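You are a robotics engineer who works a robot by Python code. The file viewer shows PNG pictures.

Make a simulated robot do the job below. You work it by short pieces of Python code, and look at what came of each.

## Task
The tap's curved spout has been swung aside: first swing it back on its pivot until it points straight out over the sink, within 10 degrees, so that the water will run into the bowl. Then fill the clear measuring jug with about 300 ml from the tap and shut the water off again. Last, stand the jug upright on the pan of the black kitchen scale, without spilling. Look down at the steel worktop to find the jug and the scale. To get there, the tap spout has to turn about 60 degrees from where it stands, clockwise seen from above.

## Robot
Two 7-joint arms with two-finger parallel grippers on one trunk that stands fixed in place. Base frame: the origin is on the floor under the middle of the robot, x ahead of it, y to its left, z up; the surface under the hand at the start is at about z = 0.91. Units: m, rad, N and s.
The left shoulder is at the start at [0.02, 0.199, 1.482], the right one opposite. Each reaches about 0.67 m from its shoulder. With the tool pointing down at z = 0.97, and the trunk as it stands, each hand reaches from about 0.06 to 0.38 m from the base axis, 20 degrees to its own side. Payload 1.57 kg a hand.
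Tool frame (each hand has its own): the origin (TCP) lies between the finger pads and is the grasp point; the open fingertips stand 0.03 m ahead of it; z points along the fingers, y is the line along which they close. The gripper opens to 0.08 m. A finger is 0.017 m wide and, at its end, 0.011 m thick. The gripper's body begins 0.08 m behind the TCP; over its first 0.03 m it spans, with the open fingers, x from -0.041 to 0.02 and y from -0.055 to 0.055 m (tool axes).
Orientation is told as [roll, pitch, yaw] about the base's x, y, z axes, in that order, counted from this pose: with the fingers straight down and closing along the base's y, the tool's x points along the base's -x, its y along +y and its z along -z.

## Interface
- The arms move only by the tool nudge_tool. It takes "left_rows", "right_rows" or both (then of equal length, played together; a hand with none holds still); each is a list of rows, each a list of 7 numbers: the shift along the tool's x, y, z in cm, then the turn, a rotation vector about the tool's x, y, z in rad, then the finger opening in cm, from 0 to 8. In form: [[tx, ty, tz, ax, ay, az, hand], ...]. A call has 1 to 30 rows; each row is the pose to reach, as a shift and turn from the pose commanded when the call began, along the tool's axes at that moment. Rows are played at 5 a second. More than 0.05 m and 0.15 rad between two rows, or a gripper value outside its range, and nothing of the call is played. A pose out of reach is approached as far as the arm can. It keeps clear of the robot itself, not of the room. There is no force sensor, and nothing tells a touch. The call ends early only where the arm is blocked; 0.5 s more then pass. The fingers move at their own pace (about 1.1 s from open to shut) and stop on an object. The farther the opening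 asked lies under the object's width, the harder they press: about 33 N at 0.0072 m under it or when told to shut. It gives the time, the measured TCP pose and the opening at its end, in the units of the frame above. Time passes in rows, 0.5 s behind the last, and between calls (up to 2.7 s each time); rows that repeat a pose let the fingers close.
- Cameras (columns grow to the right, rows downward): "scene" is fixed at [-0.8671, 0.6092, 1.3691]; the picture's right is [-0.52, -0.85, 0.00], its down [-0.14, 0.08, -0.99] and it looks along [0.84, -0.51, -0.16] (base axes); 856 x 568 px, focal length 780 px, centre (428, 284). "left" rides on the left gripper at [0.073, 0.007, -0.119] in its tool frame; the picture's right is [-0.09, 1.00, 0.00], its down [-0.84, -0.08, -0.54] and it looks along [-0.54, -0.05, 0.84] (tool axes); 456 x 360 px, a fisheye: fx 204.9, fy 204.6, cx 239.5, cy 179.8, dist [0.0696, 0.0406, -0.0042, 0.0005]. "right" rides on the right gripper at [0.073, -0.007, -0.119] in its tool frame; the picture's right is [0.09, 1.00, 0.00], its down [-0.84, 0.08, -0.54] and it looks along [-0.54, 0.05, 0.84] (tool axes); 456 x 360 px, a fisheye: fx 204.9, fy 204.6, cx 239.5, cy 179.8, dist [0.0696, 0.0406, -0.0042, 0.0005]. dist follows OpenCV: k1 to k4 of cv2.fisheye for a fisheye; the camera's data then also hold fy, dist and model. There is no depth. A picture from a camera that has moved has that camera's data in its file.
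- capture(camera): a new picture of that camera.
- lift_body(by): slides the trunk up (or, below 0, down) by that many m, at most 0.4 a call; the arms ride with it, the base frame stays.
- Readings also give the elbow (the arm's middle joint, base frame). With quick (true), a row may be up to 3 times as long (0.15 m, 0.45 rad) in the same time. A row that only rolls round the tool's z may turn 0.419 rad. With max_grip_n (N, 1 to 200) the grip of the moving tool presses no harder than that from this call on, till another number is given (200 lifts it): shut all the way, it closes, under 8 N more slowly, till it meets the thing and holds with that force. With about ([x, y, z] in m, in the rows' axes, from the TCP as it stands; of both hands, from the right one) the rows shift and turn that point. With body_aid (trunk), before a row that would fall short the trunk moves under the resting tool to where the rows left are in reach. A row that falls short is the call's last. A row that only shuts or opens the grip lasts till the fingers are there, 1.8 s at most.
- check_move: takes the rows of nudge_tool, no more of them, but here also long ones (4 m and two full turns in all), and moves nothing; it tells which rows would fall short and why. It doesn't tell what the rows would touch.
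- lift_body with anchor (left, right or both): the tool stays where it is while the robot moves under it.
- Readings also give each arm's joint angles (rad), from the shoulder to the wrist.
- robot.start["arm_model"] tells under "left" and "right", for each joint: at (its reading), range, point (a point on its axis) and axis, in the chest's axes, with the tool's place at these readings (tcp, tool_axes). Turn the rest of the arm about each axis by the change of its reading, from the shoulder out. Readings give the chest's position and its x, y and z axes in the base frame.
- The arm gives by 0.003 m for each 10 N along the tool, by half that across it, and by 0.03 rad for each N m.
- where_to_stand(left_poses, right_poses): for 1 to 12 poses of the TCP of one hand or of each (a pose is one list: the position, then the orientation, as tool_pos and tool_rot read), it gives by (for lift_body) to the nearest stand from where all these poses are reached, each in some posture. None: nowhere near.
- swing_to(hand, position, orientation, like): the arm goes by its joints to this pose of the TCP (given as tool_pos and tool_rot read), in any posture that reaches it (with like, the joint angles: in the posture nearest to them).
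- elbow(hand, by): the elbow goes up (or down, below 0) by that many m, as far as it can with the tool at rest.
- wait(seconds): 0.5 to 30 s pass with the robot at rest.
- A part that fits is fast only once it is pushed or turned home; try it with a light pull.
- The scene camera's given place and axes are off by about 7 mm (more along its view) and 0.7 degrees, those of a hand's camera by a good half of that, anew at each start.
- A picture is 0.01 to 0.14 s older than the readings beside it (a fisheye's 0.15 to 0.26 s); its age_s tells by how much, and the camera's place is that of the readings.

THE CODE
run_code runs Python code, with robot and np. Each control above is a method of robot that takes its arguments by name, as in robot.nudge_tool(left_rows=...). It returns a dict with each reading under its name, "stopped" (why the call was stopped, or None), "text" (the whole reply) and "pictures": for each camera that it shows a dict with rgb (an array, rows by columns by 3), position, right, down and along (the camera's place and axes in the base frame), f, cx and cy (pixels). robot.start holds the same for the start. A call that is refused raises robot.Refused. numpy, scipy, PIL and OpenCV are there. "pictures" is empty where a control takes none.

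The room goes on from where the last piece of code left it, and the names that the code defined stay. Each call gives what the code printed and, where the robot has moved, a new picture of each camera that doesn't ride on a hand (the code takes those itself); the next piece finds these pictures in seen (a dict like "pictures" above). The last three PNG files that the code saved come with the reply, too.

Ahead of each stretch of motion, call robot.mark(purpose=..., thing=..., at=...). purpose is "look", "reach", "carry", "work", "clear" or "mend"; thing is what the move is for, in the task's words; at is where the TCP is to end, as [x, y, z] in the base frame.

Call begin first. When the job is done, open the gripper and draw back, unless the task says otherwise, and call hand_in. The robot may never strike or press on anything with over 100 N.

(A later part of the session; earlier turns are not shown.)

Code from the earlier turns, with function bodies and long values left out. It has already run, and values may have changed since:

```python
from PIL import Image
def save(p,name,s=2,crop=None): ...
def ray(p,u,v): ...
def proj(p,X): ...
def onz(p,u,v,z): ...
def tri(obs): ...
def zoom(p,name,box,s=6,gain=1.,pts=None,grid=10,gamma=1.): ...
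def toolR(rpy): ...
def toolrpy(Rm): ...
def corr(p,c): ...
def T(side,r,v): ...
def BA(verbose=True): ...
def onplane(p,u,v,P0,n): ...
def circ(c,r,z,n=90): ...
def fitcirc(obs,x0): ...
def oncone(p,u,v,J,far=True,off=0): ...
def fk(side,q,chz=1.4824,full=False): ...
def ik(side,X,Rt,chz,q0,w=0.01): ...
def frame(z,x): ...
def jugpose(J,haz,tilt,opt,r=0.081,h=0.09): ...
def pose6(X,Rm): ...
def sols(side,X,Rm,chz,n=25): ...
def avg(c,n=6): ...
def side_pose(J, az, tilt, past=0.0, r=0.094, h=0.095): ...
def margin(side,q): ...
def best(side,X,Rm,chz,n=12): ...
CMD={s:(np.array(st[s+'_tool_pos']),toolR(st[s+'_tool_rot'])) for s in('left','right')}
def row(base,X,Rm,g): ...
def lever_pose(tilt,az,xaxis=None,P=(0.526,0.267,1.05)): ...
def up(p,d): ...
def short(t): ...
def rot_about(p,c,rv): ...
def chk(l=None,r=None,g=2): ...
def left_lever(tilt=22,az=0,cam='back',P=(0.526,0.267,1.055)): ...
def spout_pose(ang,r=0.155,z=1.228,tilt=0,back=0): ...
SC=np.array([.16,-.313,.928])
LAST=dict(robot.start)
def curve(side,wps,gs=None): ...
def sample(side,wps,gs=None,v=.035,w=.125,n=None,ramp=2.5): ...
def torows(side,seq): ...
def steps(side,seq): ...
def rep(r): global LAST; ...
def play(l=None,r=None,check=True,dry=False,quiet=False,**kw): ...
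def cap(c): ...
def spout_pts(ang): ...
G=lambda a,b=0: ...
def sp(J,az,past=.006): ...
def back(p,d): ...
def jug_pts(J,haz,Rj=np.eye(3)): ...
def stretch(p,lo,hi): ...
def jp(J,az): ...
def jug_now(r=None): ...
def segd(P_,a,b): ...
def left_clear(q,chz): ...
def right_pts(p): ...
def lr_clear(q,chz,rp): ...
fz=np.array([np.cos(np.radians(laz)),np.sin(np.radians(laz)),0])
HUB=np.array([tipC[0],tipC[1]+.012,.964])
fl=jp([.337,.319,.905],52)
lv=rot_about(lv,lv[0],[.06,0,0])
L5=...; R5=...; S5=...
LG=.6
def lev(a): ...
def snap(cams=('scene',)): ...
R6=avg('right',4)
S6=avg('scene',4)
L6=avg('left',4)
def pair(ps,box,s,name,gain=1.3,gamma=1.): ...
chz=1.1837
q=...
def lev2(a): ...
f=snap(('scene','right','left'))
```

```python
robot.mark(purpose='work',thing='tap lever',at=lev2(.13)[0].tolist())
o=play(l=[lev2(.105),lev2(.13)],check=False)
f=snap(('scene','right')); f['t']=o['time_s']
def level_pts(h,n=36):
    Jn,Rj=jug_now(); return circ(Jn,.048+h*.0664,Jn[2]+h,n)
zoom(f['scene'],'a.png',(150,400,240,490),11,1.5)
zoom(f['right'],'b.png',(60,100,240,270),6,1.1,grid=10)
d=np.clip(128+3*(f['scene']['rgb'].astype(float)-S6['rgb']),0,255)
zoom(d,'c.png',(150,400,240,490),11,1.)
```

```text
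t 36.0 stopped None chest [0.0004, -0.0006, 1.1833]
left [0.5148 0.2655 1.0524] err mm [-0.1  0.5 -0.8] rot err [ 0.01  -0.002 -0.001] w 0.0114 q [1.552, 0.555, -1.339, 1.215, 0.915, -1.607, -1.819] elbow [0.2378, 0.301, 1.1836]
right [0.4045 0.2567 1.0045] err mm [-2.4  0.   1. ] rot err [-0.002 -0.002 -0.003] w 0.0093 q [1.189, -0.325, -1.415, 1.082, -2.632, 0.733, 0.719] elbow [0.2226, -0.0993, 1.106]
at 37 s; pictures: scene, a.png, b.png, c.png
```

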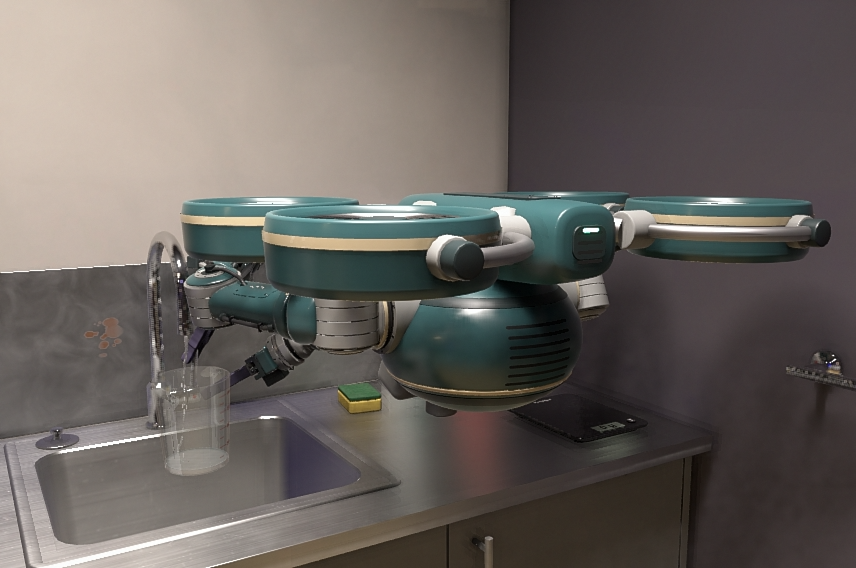

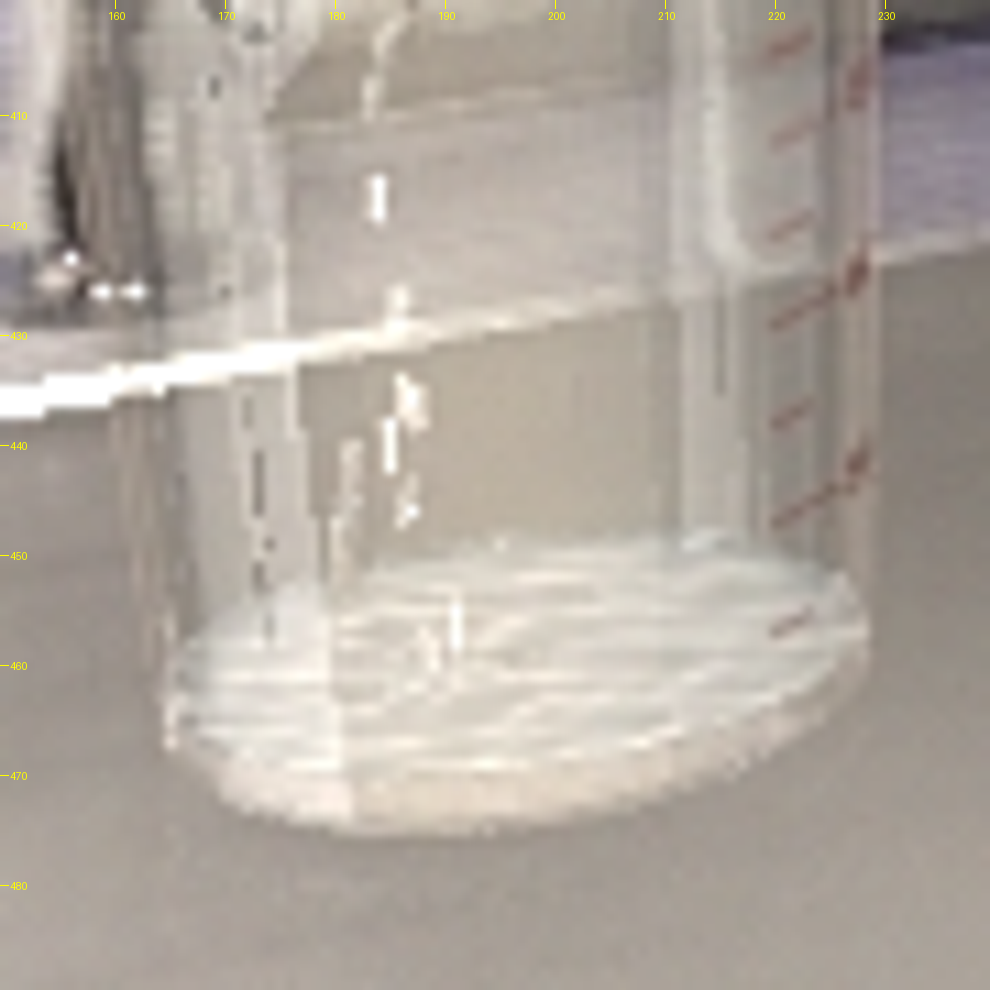

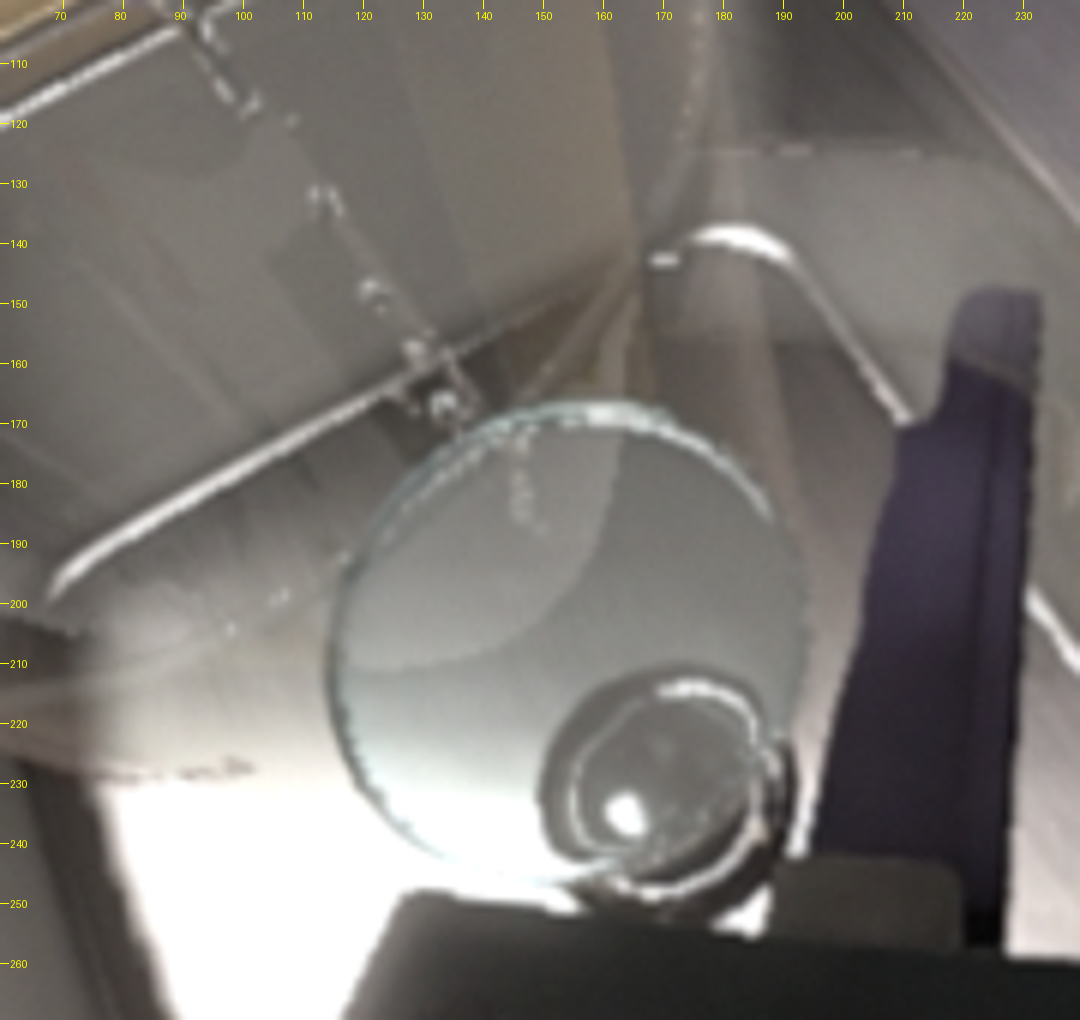

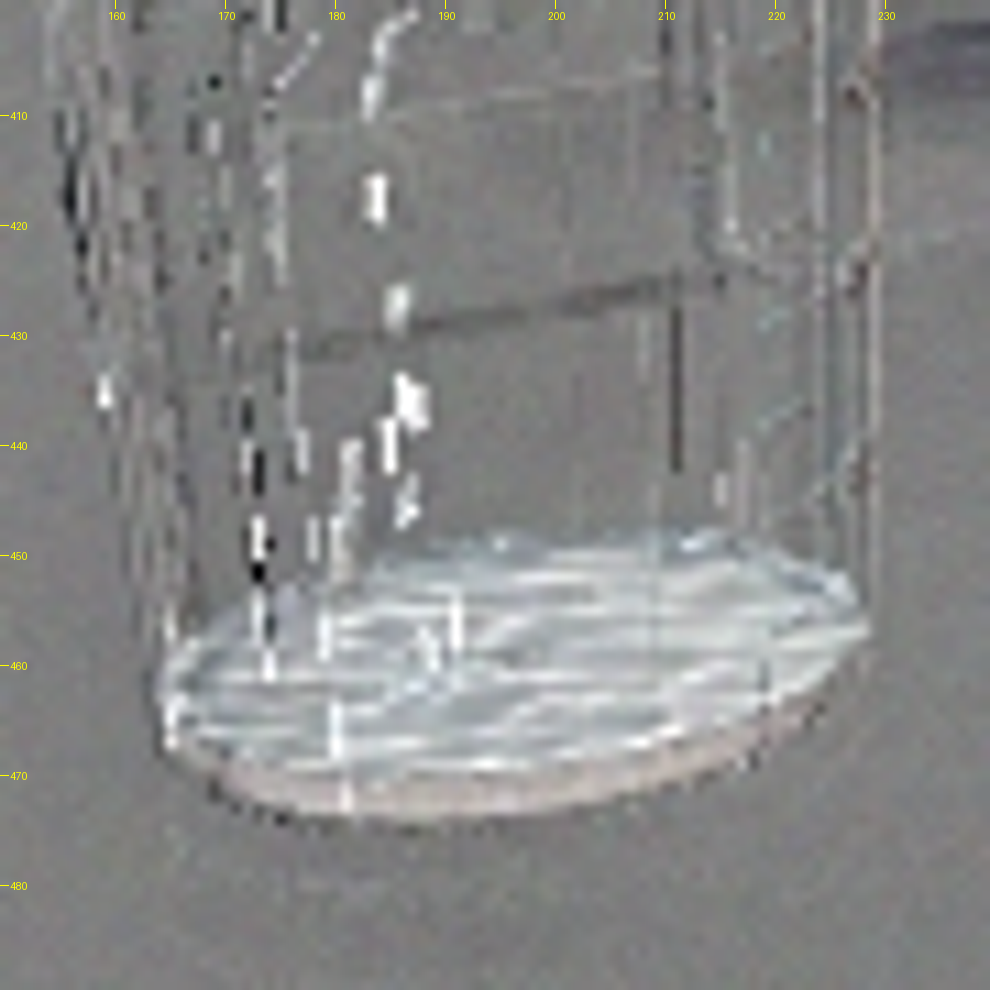

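```python
o=robot.wait(seconds=3); rep(o)
f=snap(('scene','right')); f['t']=o['time_s']
def show(f):
    Jn,Rj=jug_now()
    a=np.radians(166+0)  # near wall toward the scene camera
    ticks=np.array([Jn+[np.cos(a)*(.048+h*.0664),np.sin(a)*(.048+h*.0664),h] for h in np.arange(0,.061,.01)])
    print('near-wall rows for h=0,10..60mm',proj(f['scene'],ticks).round(1).tolist())
    zoom(f['scene'],'a.png',(150,400,240,490),11,1.5,pts=proj(f['scene'],ticks))
    zoom(f['right'],'b.png',(60,100,240,270),6,1.1,grid=10)
    d=np.clip(128+3*(f['scene']['rgb'].astype(float)-S6['rgb']),0,255)
    zoom(d,'c.png',(150,400,240,490),11,1.)
show(f)
```

```text
t 43.2 stopped None chest [0.0004, -0.0007, 1.1833]
left [0.5145 0.2655 1.0524] err mm [-0.4  0.5 -0.8] rot err [ 0.009 -0.006  0.002] w 0.0114 q [1.552, 0.559, -1.339, 1.22, 0.913, -1.607, -1.813] elbow [0.2371, 0.3042, 1.1844]
right [0.4044 0.2567 1.0042] err mm [-2.5  0.   0.7] rot err [-0.003 -0.003 -0.003] w 0.0094 q [1.189, -0.326, -1.417, 1.082, -2.634, 0.735, 0.719] elbow [0.2226, -0.0993, 1.106]
near-wall rows for h=0,10..60mm [[196.3, 472.2], [196.0, 466.2], [195.7, 460.2], [195.4, 454.2], [195.1, 448.1], [194.8, 442.0], [194.5, 435.9]]
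at 44 s; pictures: scene, a.png, b.png, c.png
```

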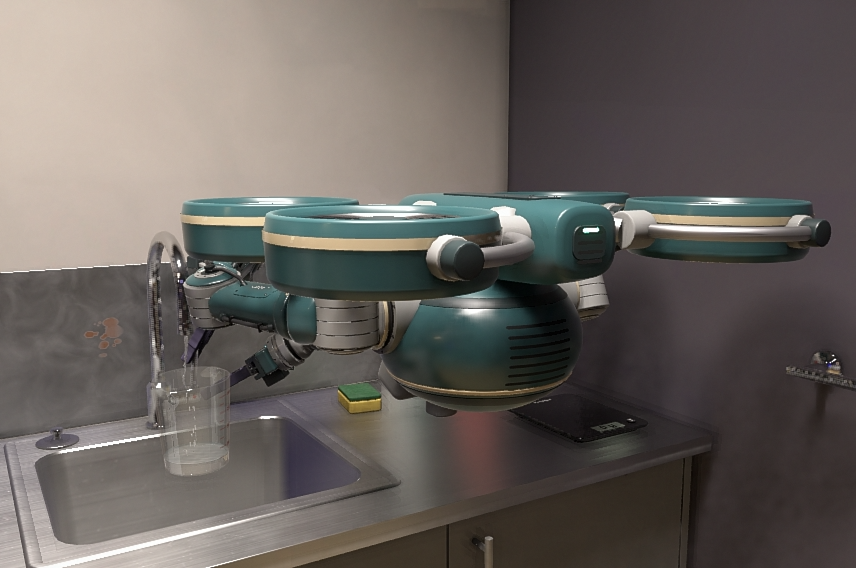

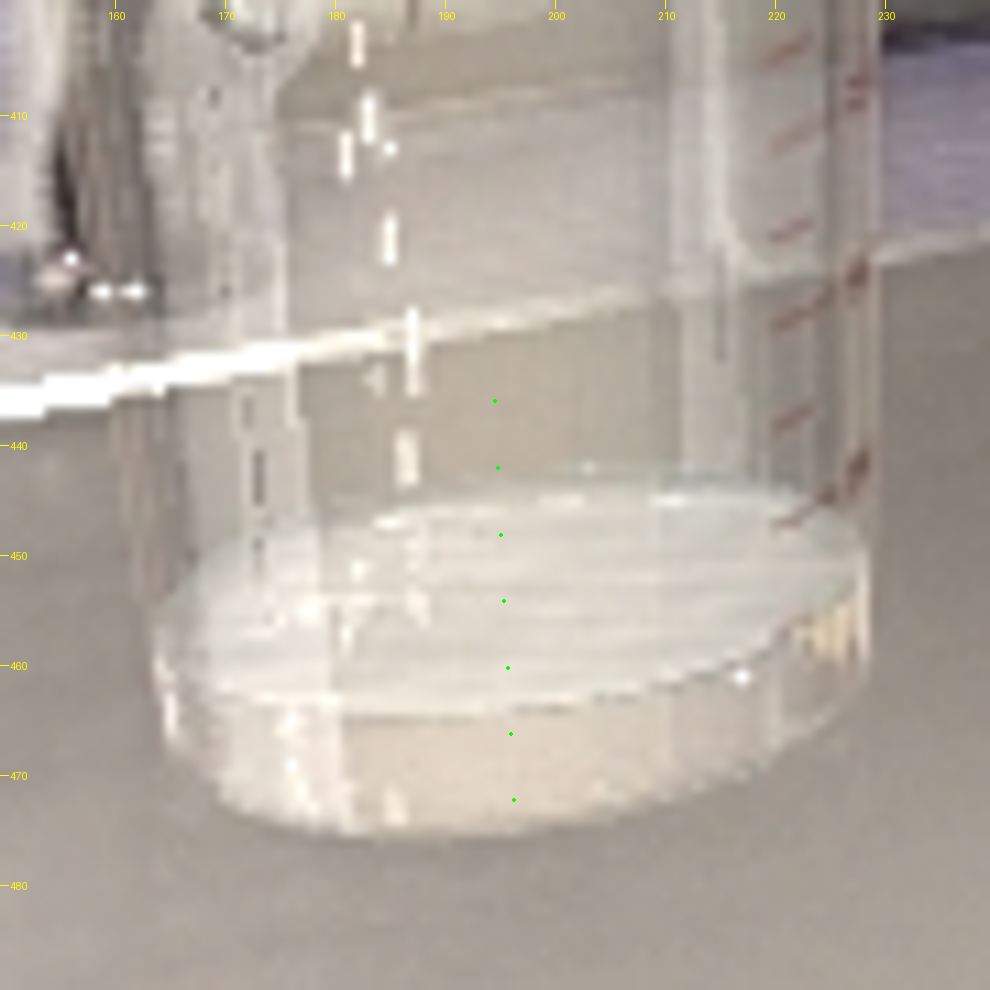

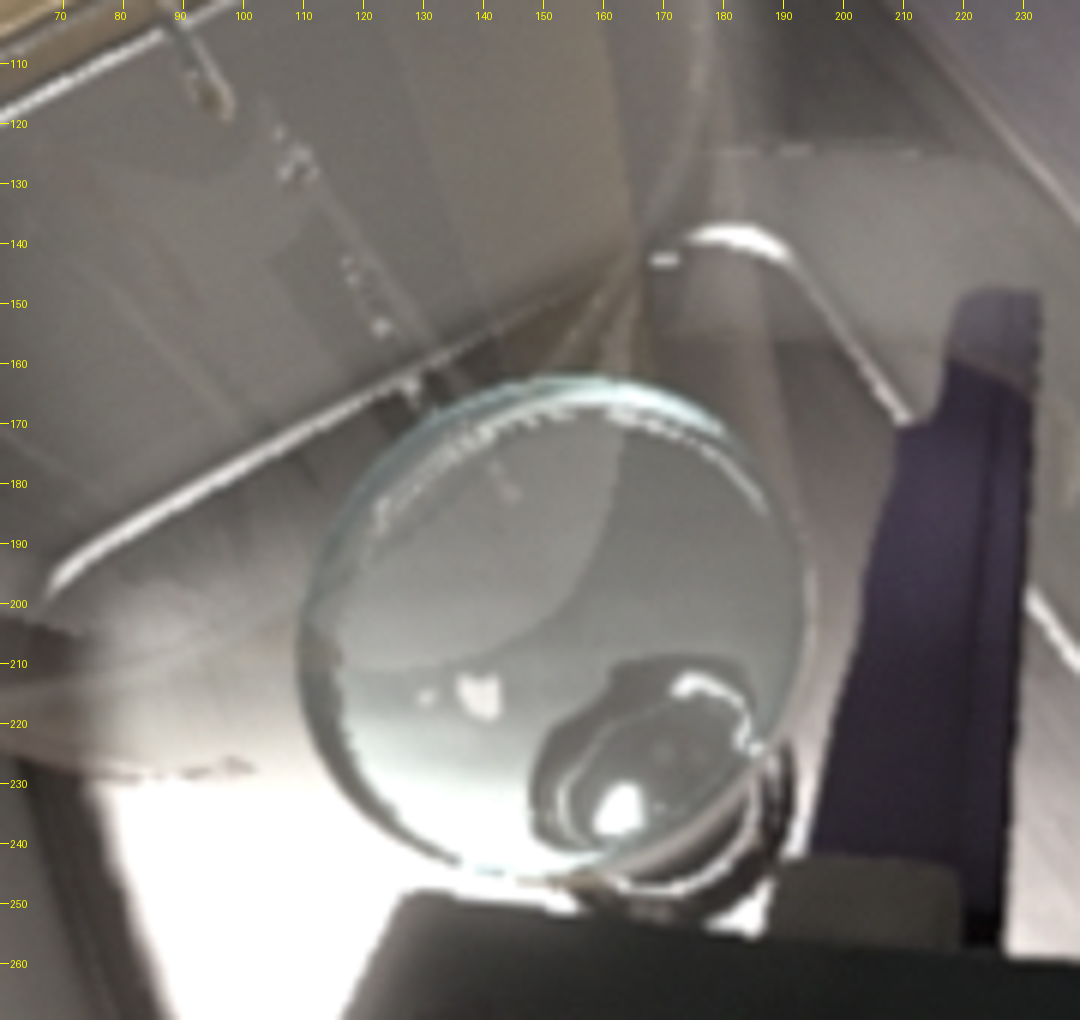

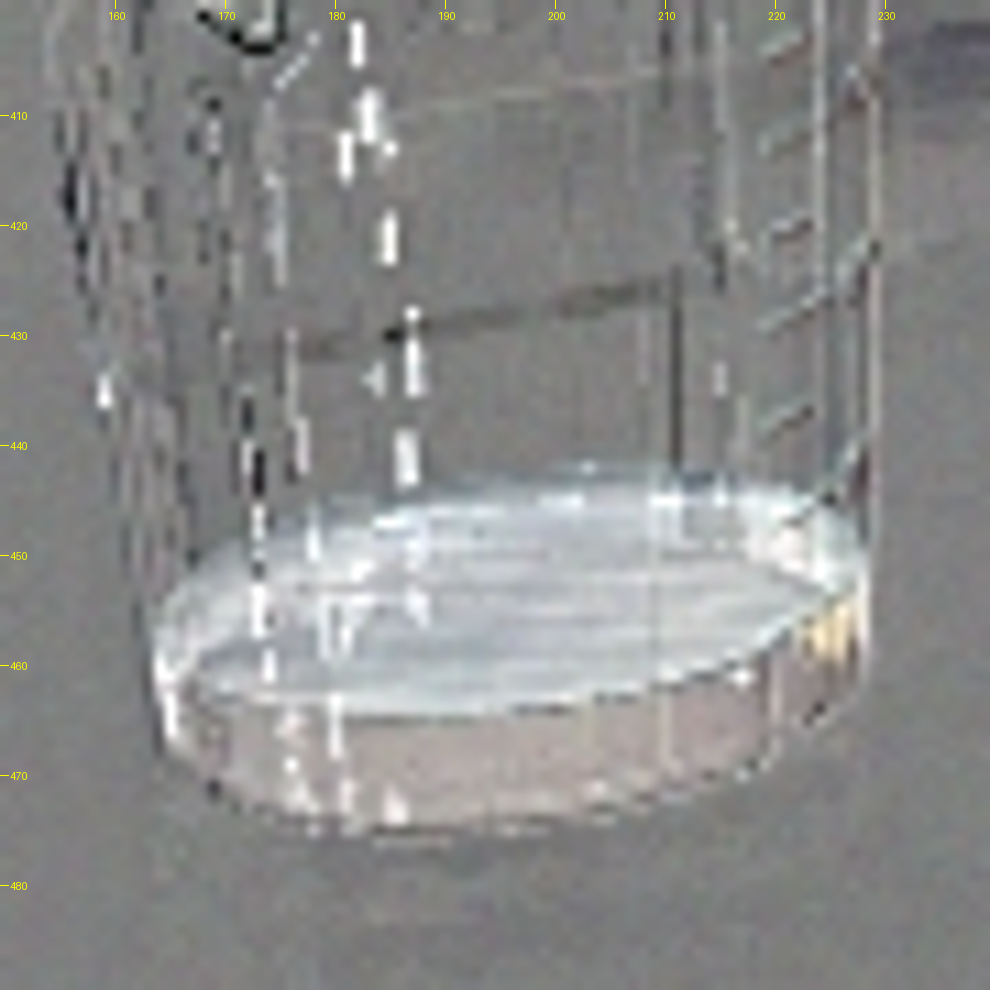

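```python
o=robot.wait(seconds=7); rep(o)
f=snap(('scene','right')); f['t']=o['time_s']
show(f)
```

```text
t 54.4 stopped None chest [0.0003, -0.0008, 1.1833]
left [0.5149 0.2661 1.0534] err mm [0.  1.1 0.2] rot err [ 0.008 -0.007  0.003] w 0.0114 q [1.552, 0.56, -1.339, 1.223, 0.913, -1.607, -1.812] elbow [0.2371, 0.3042, 1.1844]
right [0.4059 0.2568 1.0046] err mm [-1.   0.1  1.1] rot err [-0.005 -0.006 -0.003] w 0.0099 q [1.189, -0.326, -1.417, 1.08, -2.635, 0.735, 0.719] elbow [0.2226, -0.0993, 1.106]
near-wall rows for h=0,10..60mm [[196.0, 471.7], [195.7, 465.7], [195.4, 459.7], [195.1, 453.7], [194.8, 447.7], [194.5, 441.6], [194.2, 435.5]]
at 56 s; pictures: scene, a.png, b.png, c.png
```

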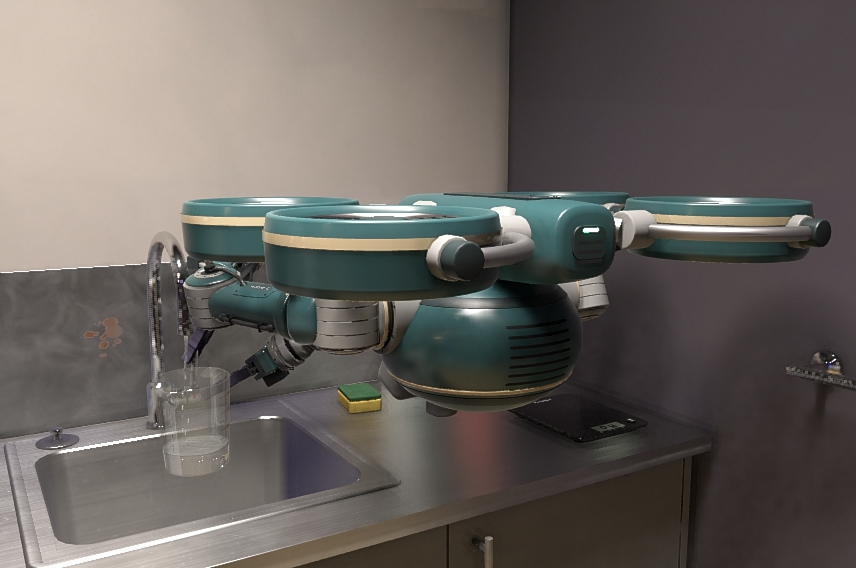

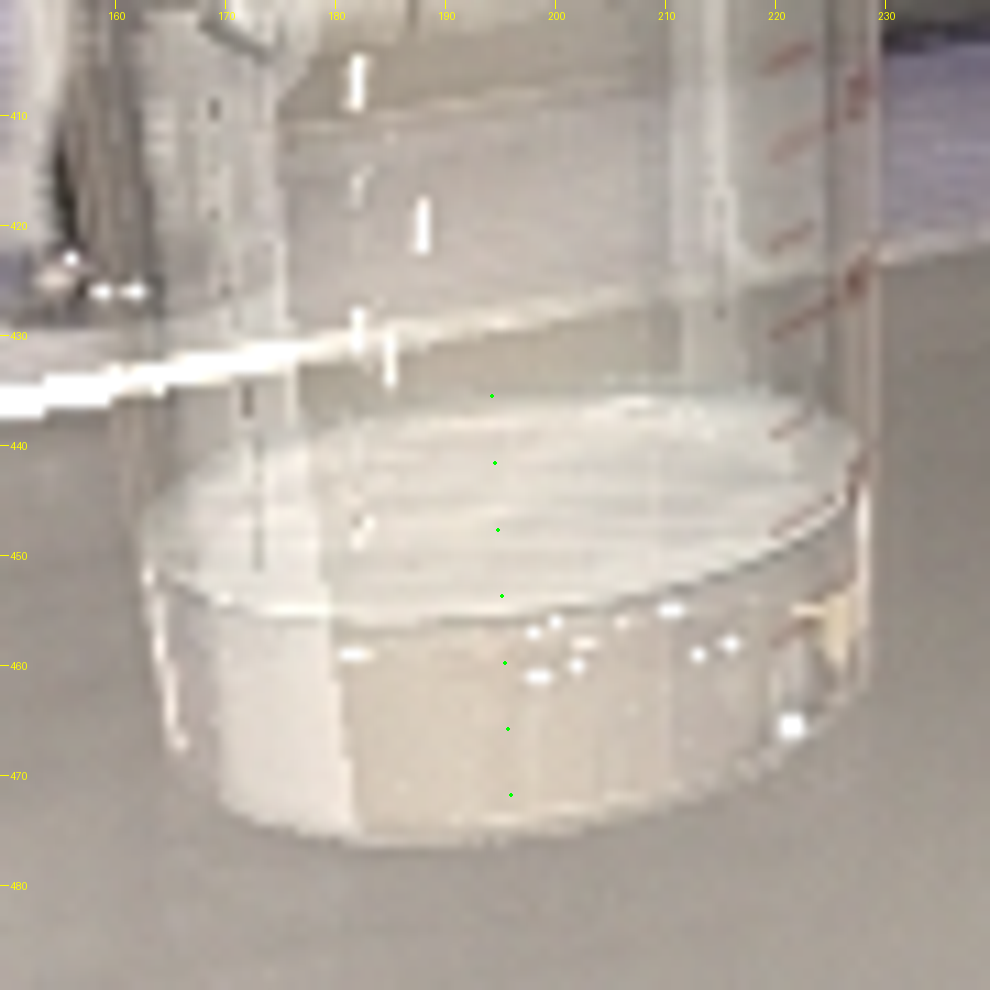

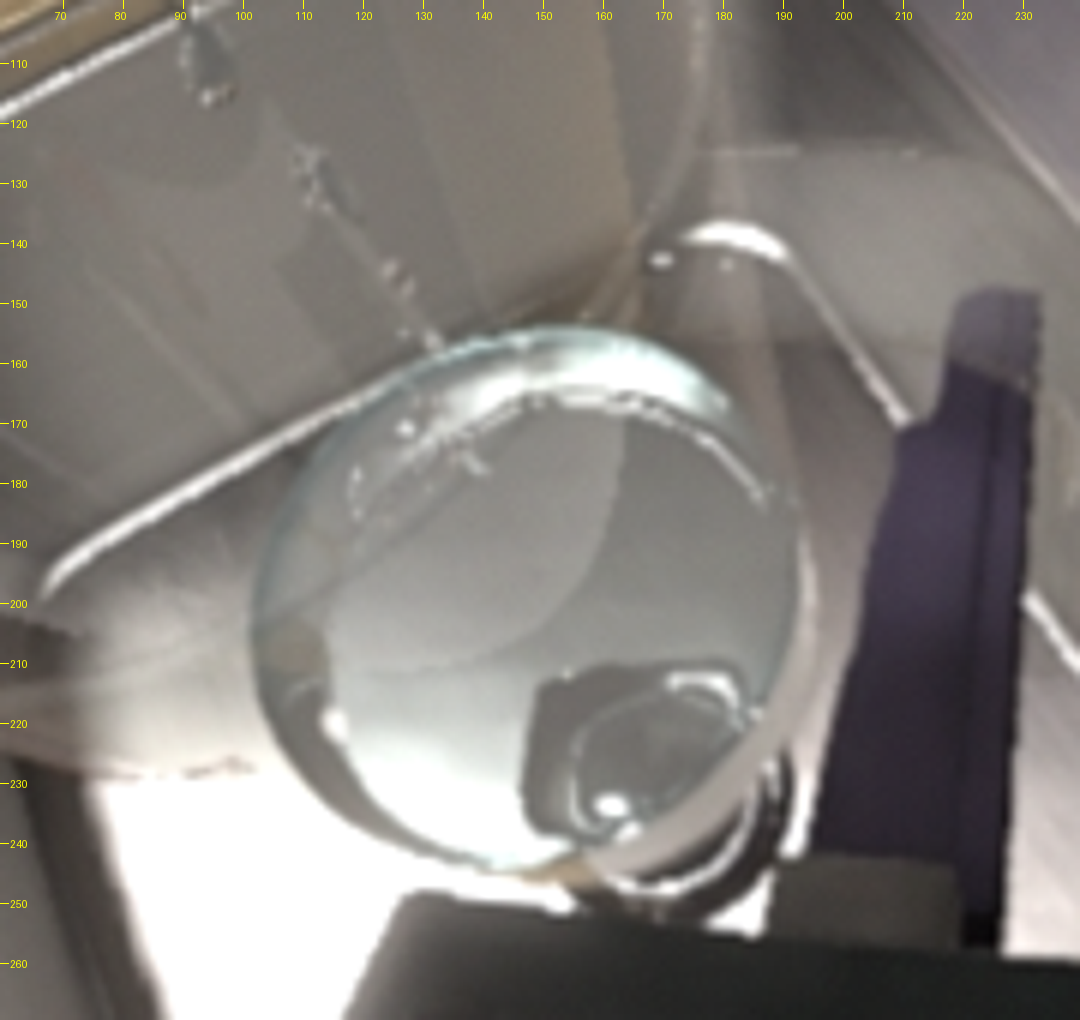

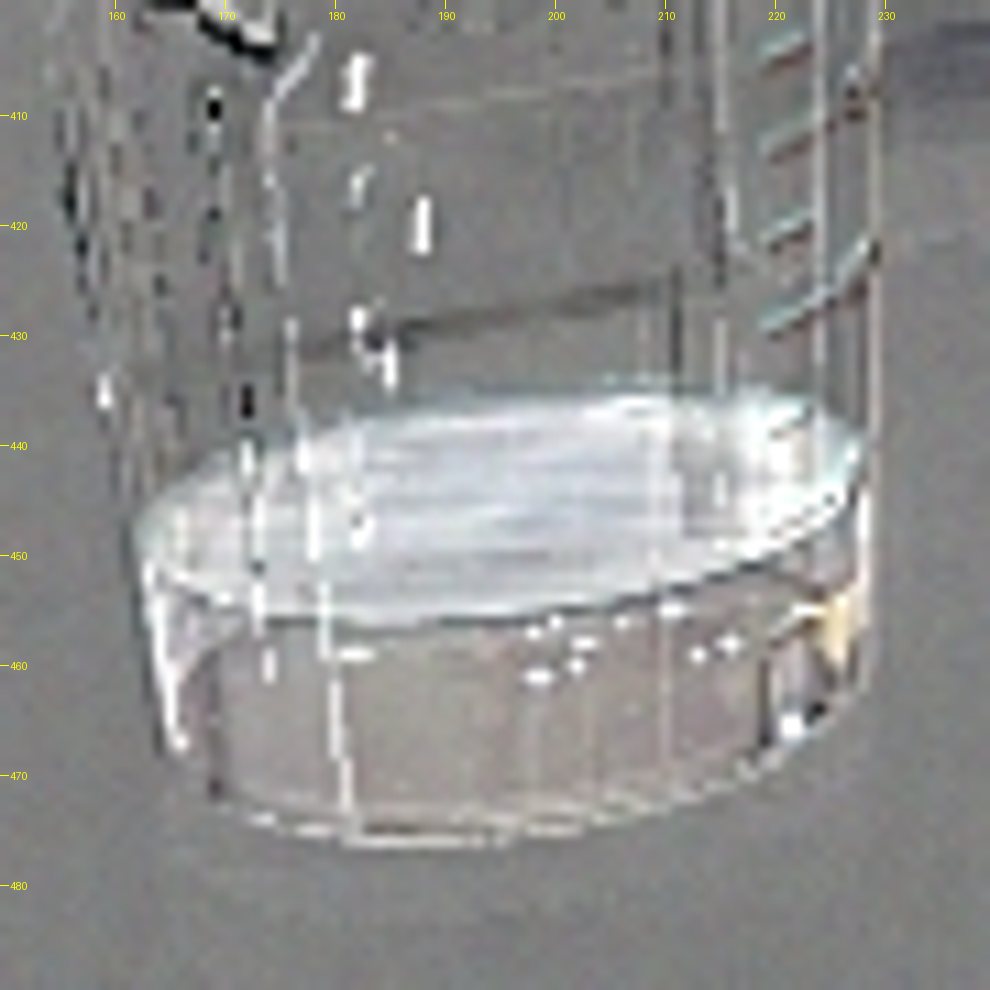

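```python
o=robot.wait(seconds=.5); t=o['time_s']; print('now',t)
rem=61.4-t-.15
if rem>.9:
    o=robot.wait(seconds=rem-.35); print('now',o['time_s'])
robot.mark(purpose='work',thing='tap lever',at=lev2(-.02)[0].tolist())
o=play(l=[lev2(.09),lev2(.04),lev2(0),lev2(-.022)],check=False)
f=snap(('scene','right')); f['t']=o['time_s']
show(f)
zoom(f['right'],'b.png',(0,0,456,280),3,1.2,grid=20)
```

```text
now 59.2
now 61.1
t 62.6 stopped None chest [0.0001, -0.0003, 1.1832]
left [0.5263 0.2663 1.0538] err mm [-2.2  1.3 -0.2] rot err [-0.005 -0.008  0.006] w 0.0114 q [1.621, 0.333, -1.339, 0.728, 0.977, -1.597, -2.08] elbow [0.2531, 0.2521, 1.2025]
right [0.4022 0.256  1.0034] err mm [-4.7 -0.7 -0.1] rot err [-0.006 -0.006 -0.003] w 0.0099 q [1.189, -0.328, -1.419, 1.08, -2.637, 0.735, 0.719] elbow [0.2264, -0.0981, 1.1043]
near-wall rows for h=0,10..60mm [[197.3, 473.2], [197.0, 467.2], [196.7, 461.2], [196.4, 455.1], [196.1, 449.1], [195.8, 443.0], [195.5, 436.9]]
at 63 s; pictures: scene, a.png, c.png, b.png
```

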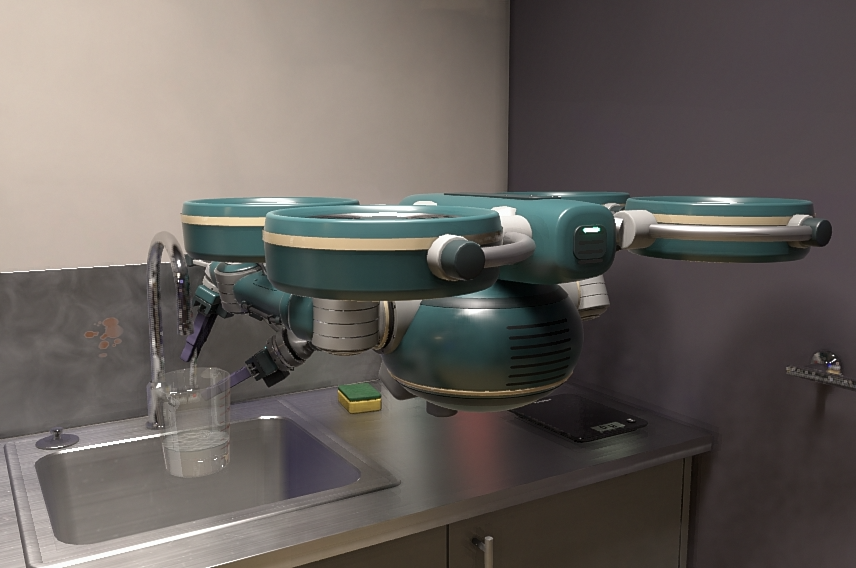

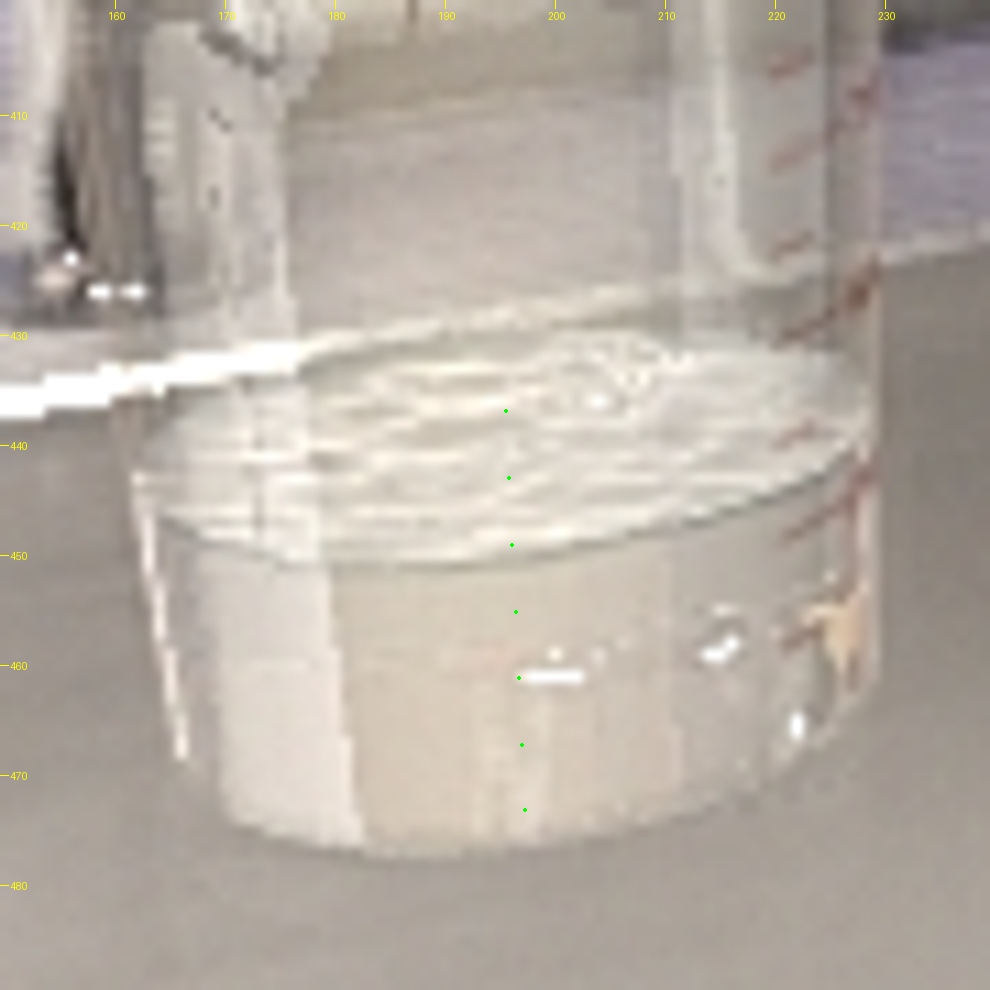

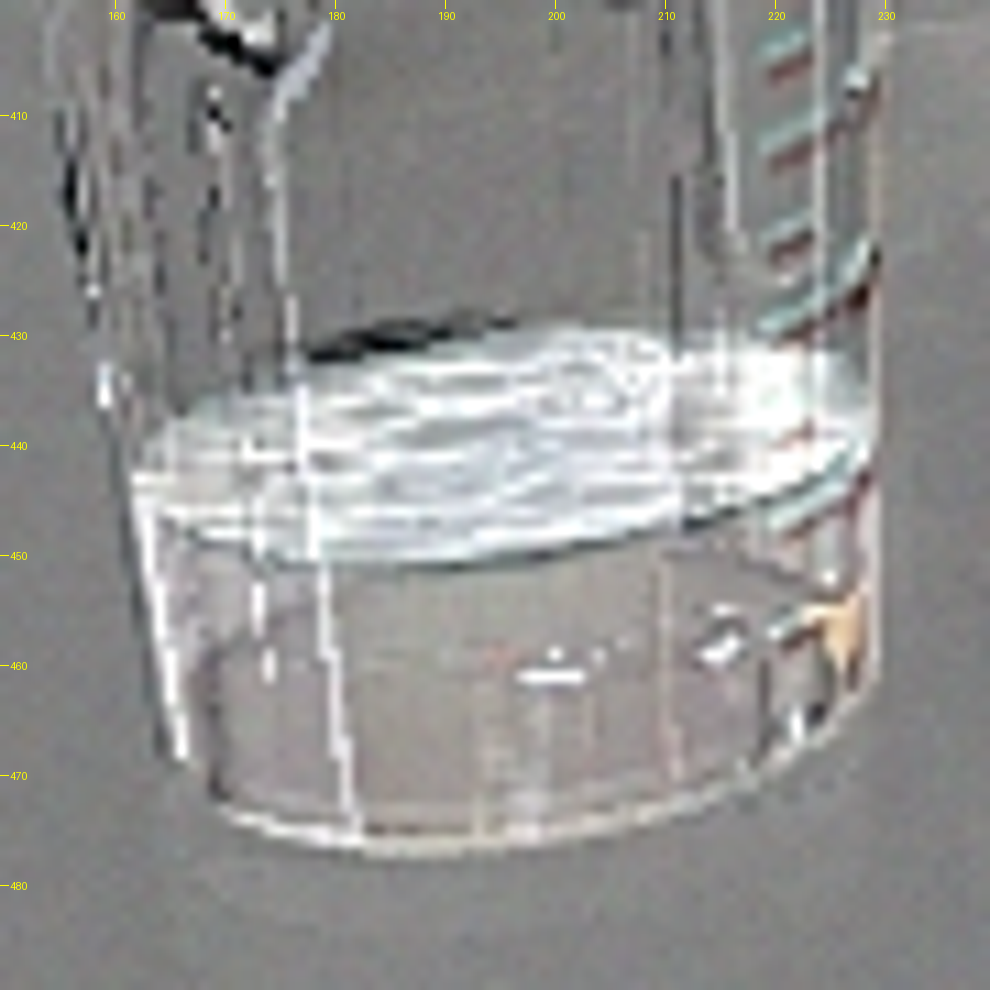

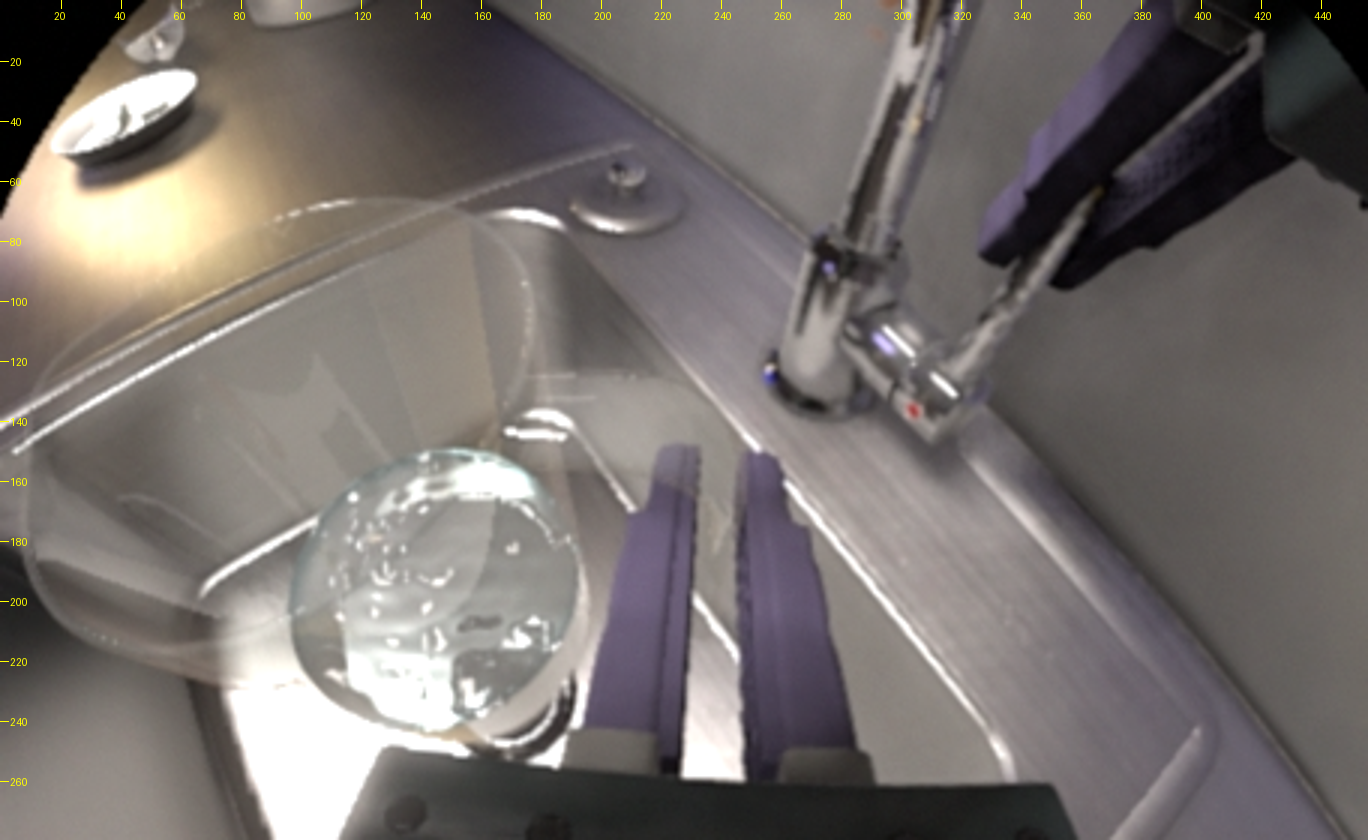

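```python
S7=avg('scene',6);R7=avg('right',4)
zoom(S7,'a.png',(150,355,240,490),9,1.5)
pair([R5,R7],(275,45,380,155),7,'b.png')
zoom(R7,'c.png',(0,0,240,270),4,1.2,grid=20)
```

```text
at 63 s; pictures: t.png, b.png, c.png
```

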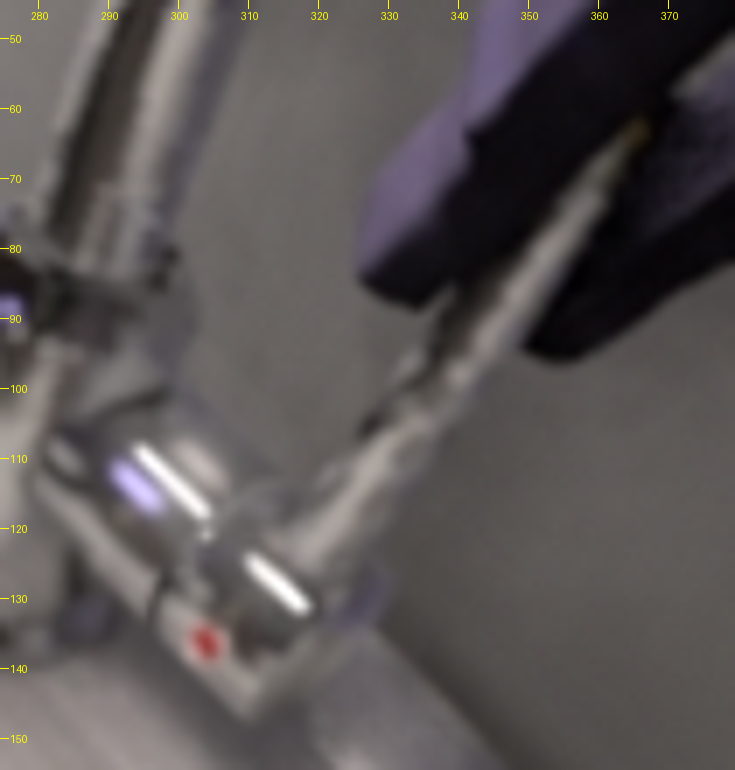

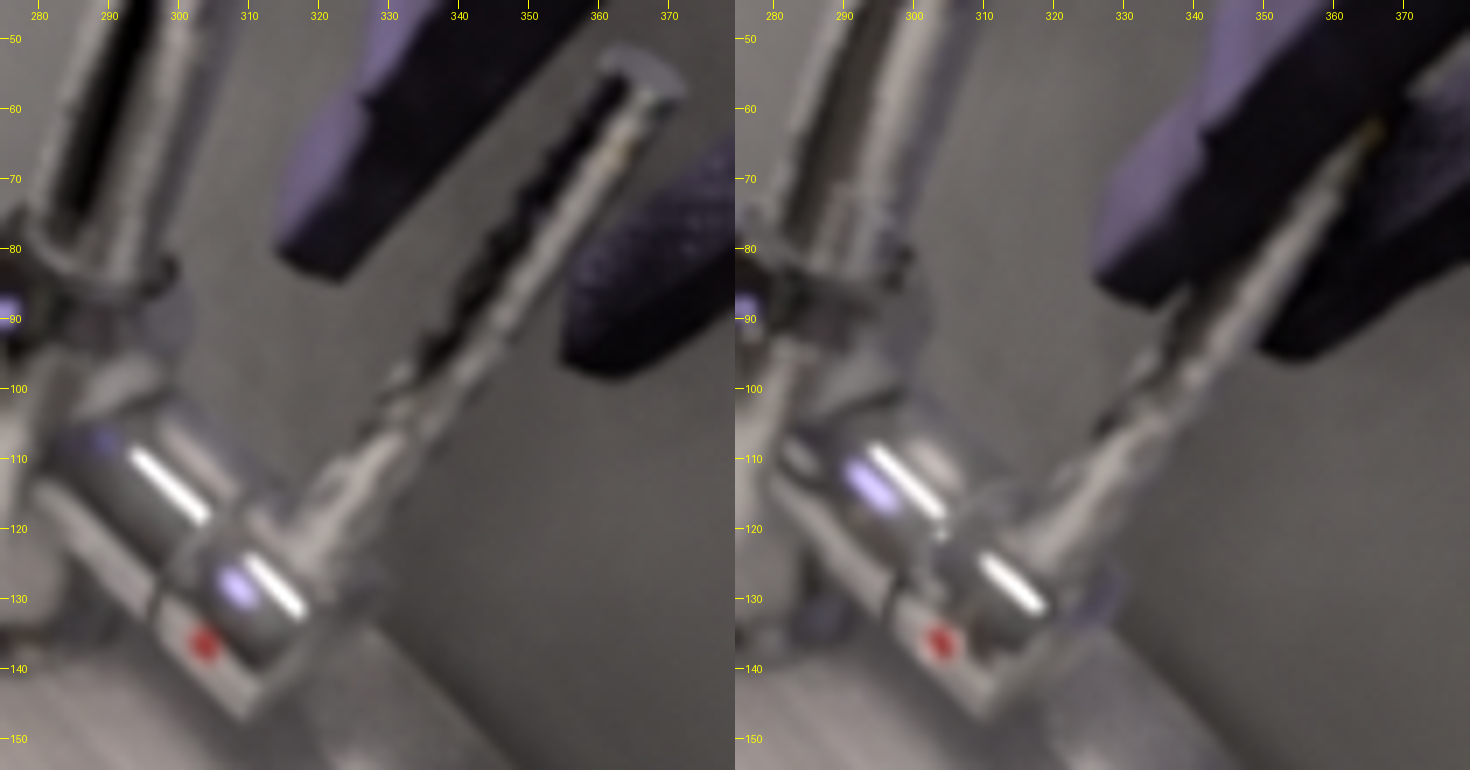

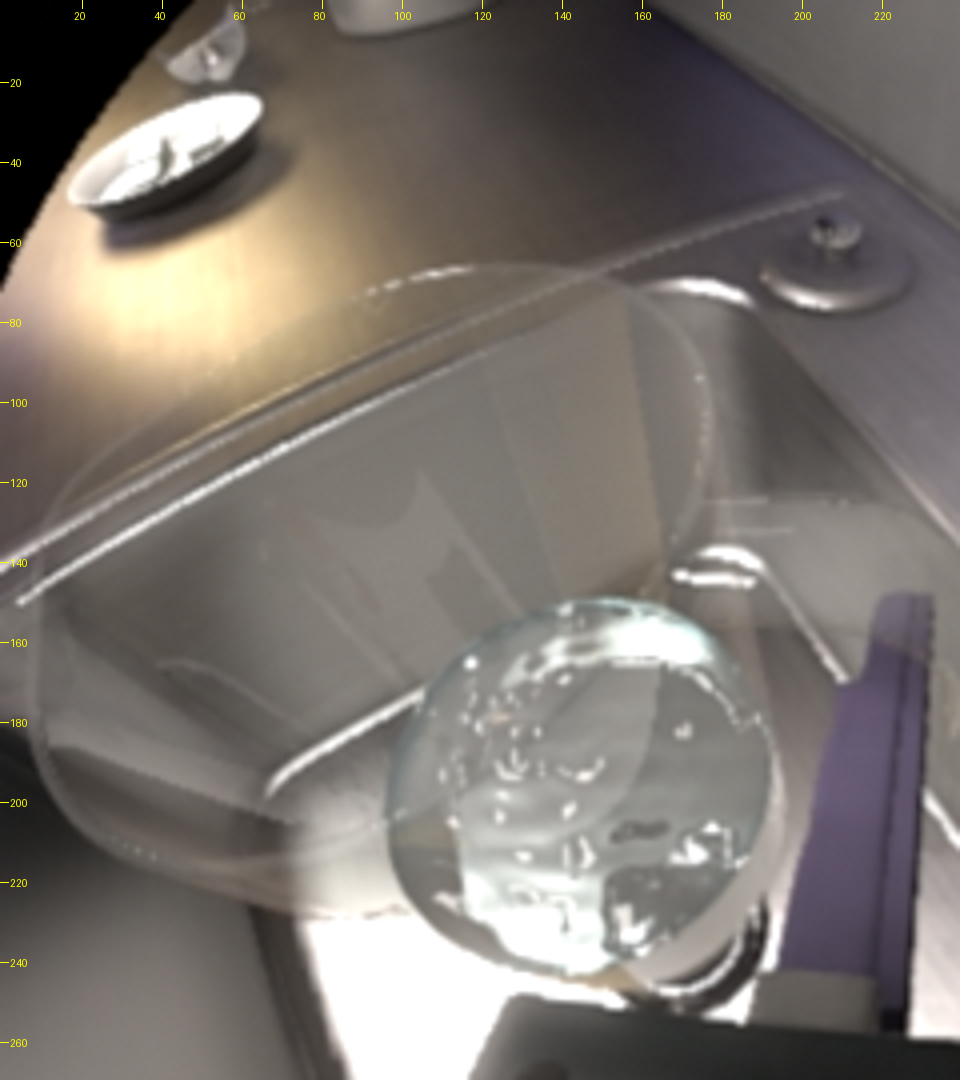

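```python
mid=jp([.26,.15,.95],80)
lback=(lv[0]-.04*fz+[0,0,.008],lv[1])
robot.mark(purpose='clear',thing='tap lever',at=lback[0].tolist())
rseq=[(*CMD['right'],0.)]+sample('right',[jp([.30,.228,.938],66),mid],v=.017,w=.05,ramp=3.5)
lseq=[(*CMD['left'],3.2)]+[(a,b,3.2) for a,b,g in sample('left',[lback],n=6,ramp=2)]
print(len(rseq))
play(lseq,rseq,dry=True)
o=play(l=lseq[:1],check=False,quiet=True); print(o['left_width'])
robot.mark(purpose='carry',thing='measuring jug',at=jp(SC,152)[0].tolist())
o=play(lseq[1:],rseq[1:])
if o:
    print(left_clear(np.array(o['left_joint angles']),o['chest position'][2]))
    Jn,Rj=jug_now(); print(Jn)
    R8=avg('right',2); zoom(R8,'a.png',(0,0,456,360),3,1.2,pts=proj(R8,jug_pts(Jn,0,Rj)),grid=20)
    S8=avg('scene',2); zoom(S8,'b.png',(120,280,400,480),5,1.4,pts=proj(S8,jug_pts(Jn,0,Rj)))
```

```text
15
CHECK every row is in reach [(15, np.float64(0.011), 0.005), (15, np.float64(0.016), 0.046)]
0.0325
t 67.0 stopped None chest [-0.0004, -0.0, 1.1832]
left [0.4956 0.2393 1.0603] err mm [-1.2  1.1 -1.7] rot err [ 0.001 -0.001  0.002] w 0.0325 q [1.595, 0.454, -1.316, 1.133, 0.99, -1.756, -1.854] elbow [0.2457, 0.2824, 1.1974]
right [0.3514 0.1274 1.0475] err mm [ 0.4 -0.4 -1. ] rot err [0.005 0.    0.002] w 0.0099 q [1.368, 0.372, -1.443, 1.751, -1.691, 0.604, -0.065] elbow [0.2459, -0.262, 1.1368]
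({'upper': np.float64(0.09244491426000764), 'fore': np.float64(0.07719955907881053), 'fore2': np.float64(0.060684530367319564), 'hand': np.float64(0.11873601146011546), 'cam': np.float64(0.08186856008083025)}, array([[0.246, 0.281, 1.195],
       [0.316, 0.259, 1.21 ],
       [0.43 , 0.168, 1.247]]))
[0.2603 0.1499 0.9491]
at 67 s; pictures: scene, a.png, b.png
```

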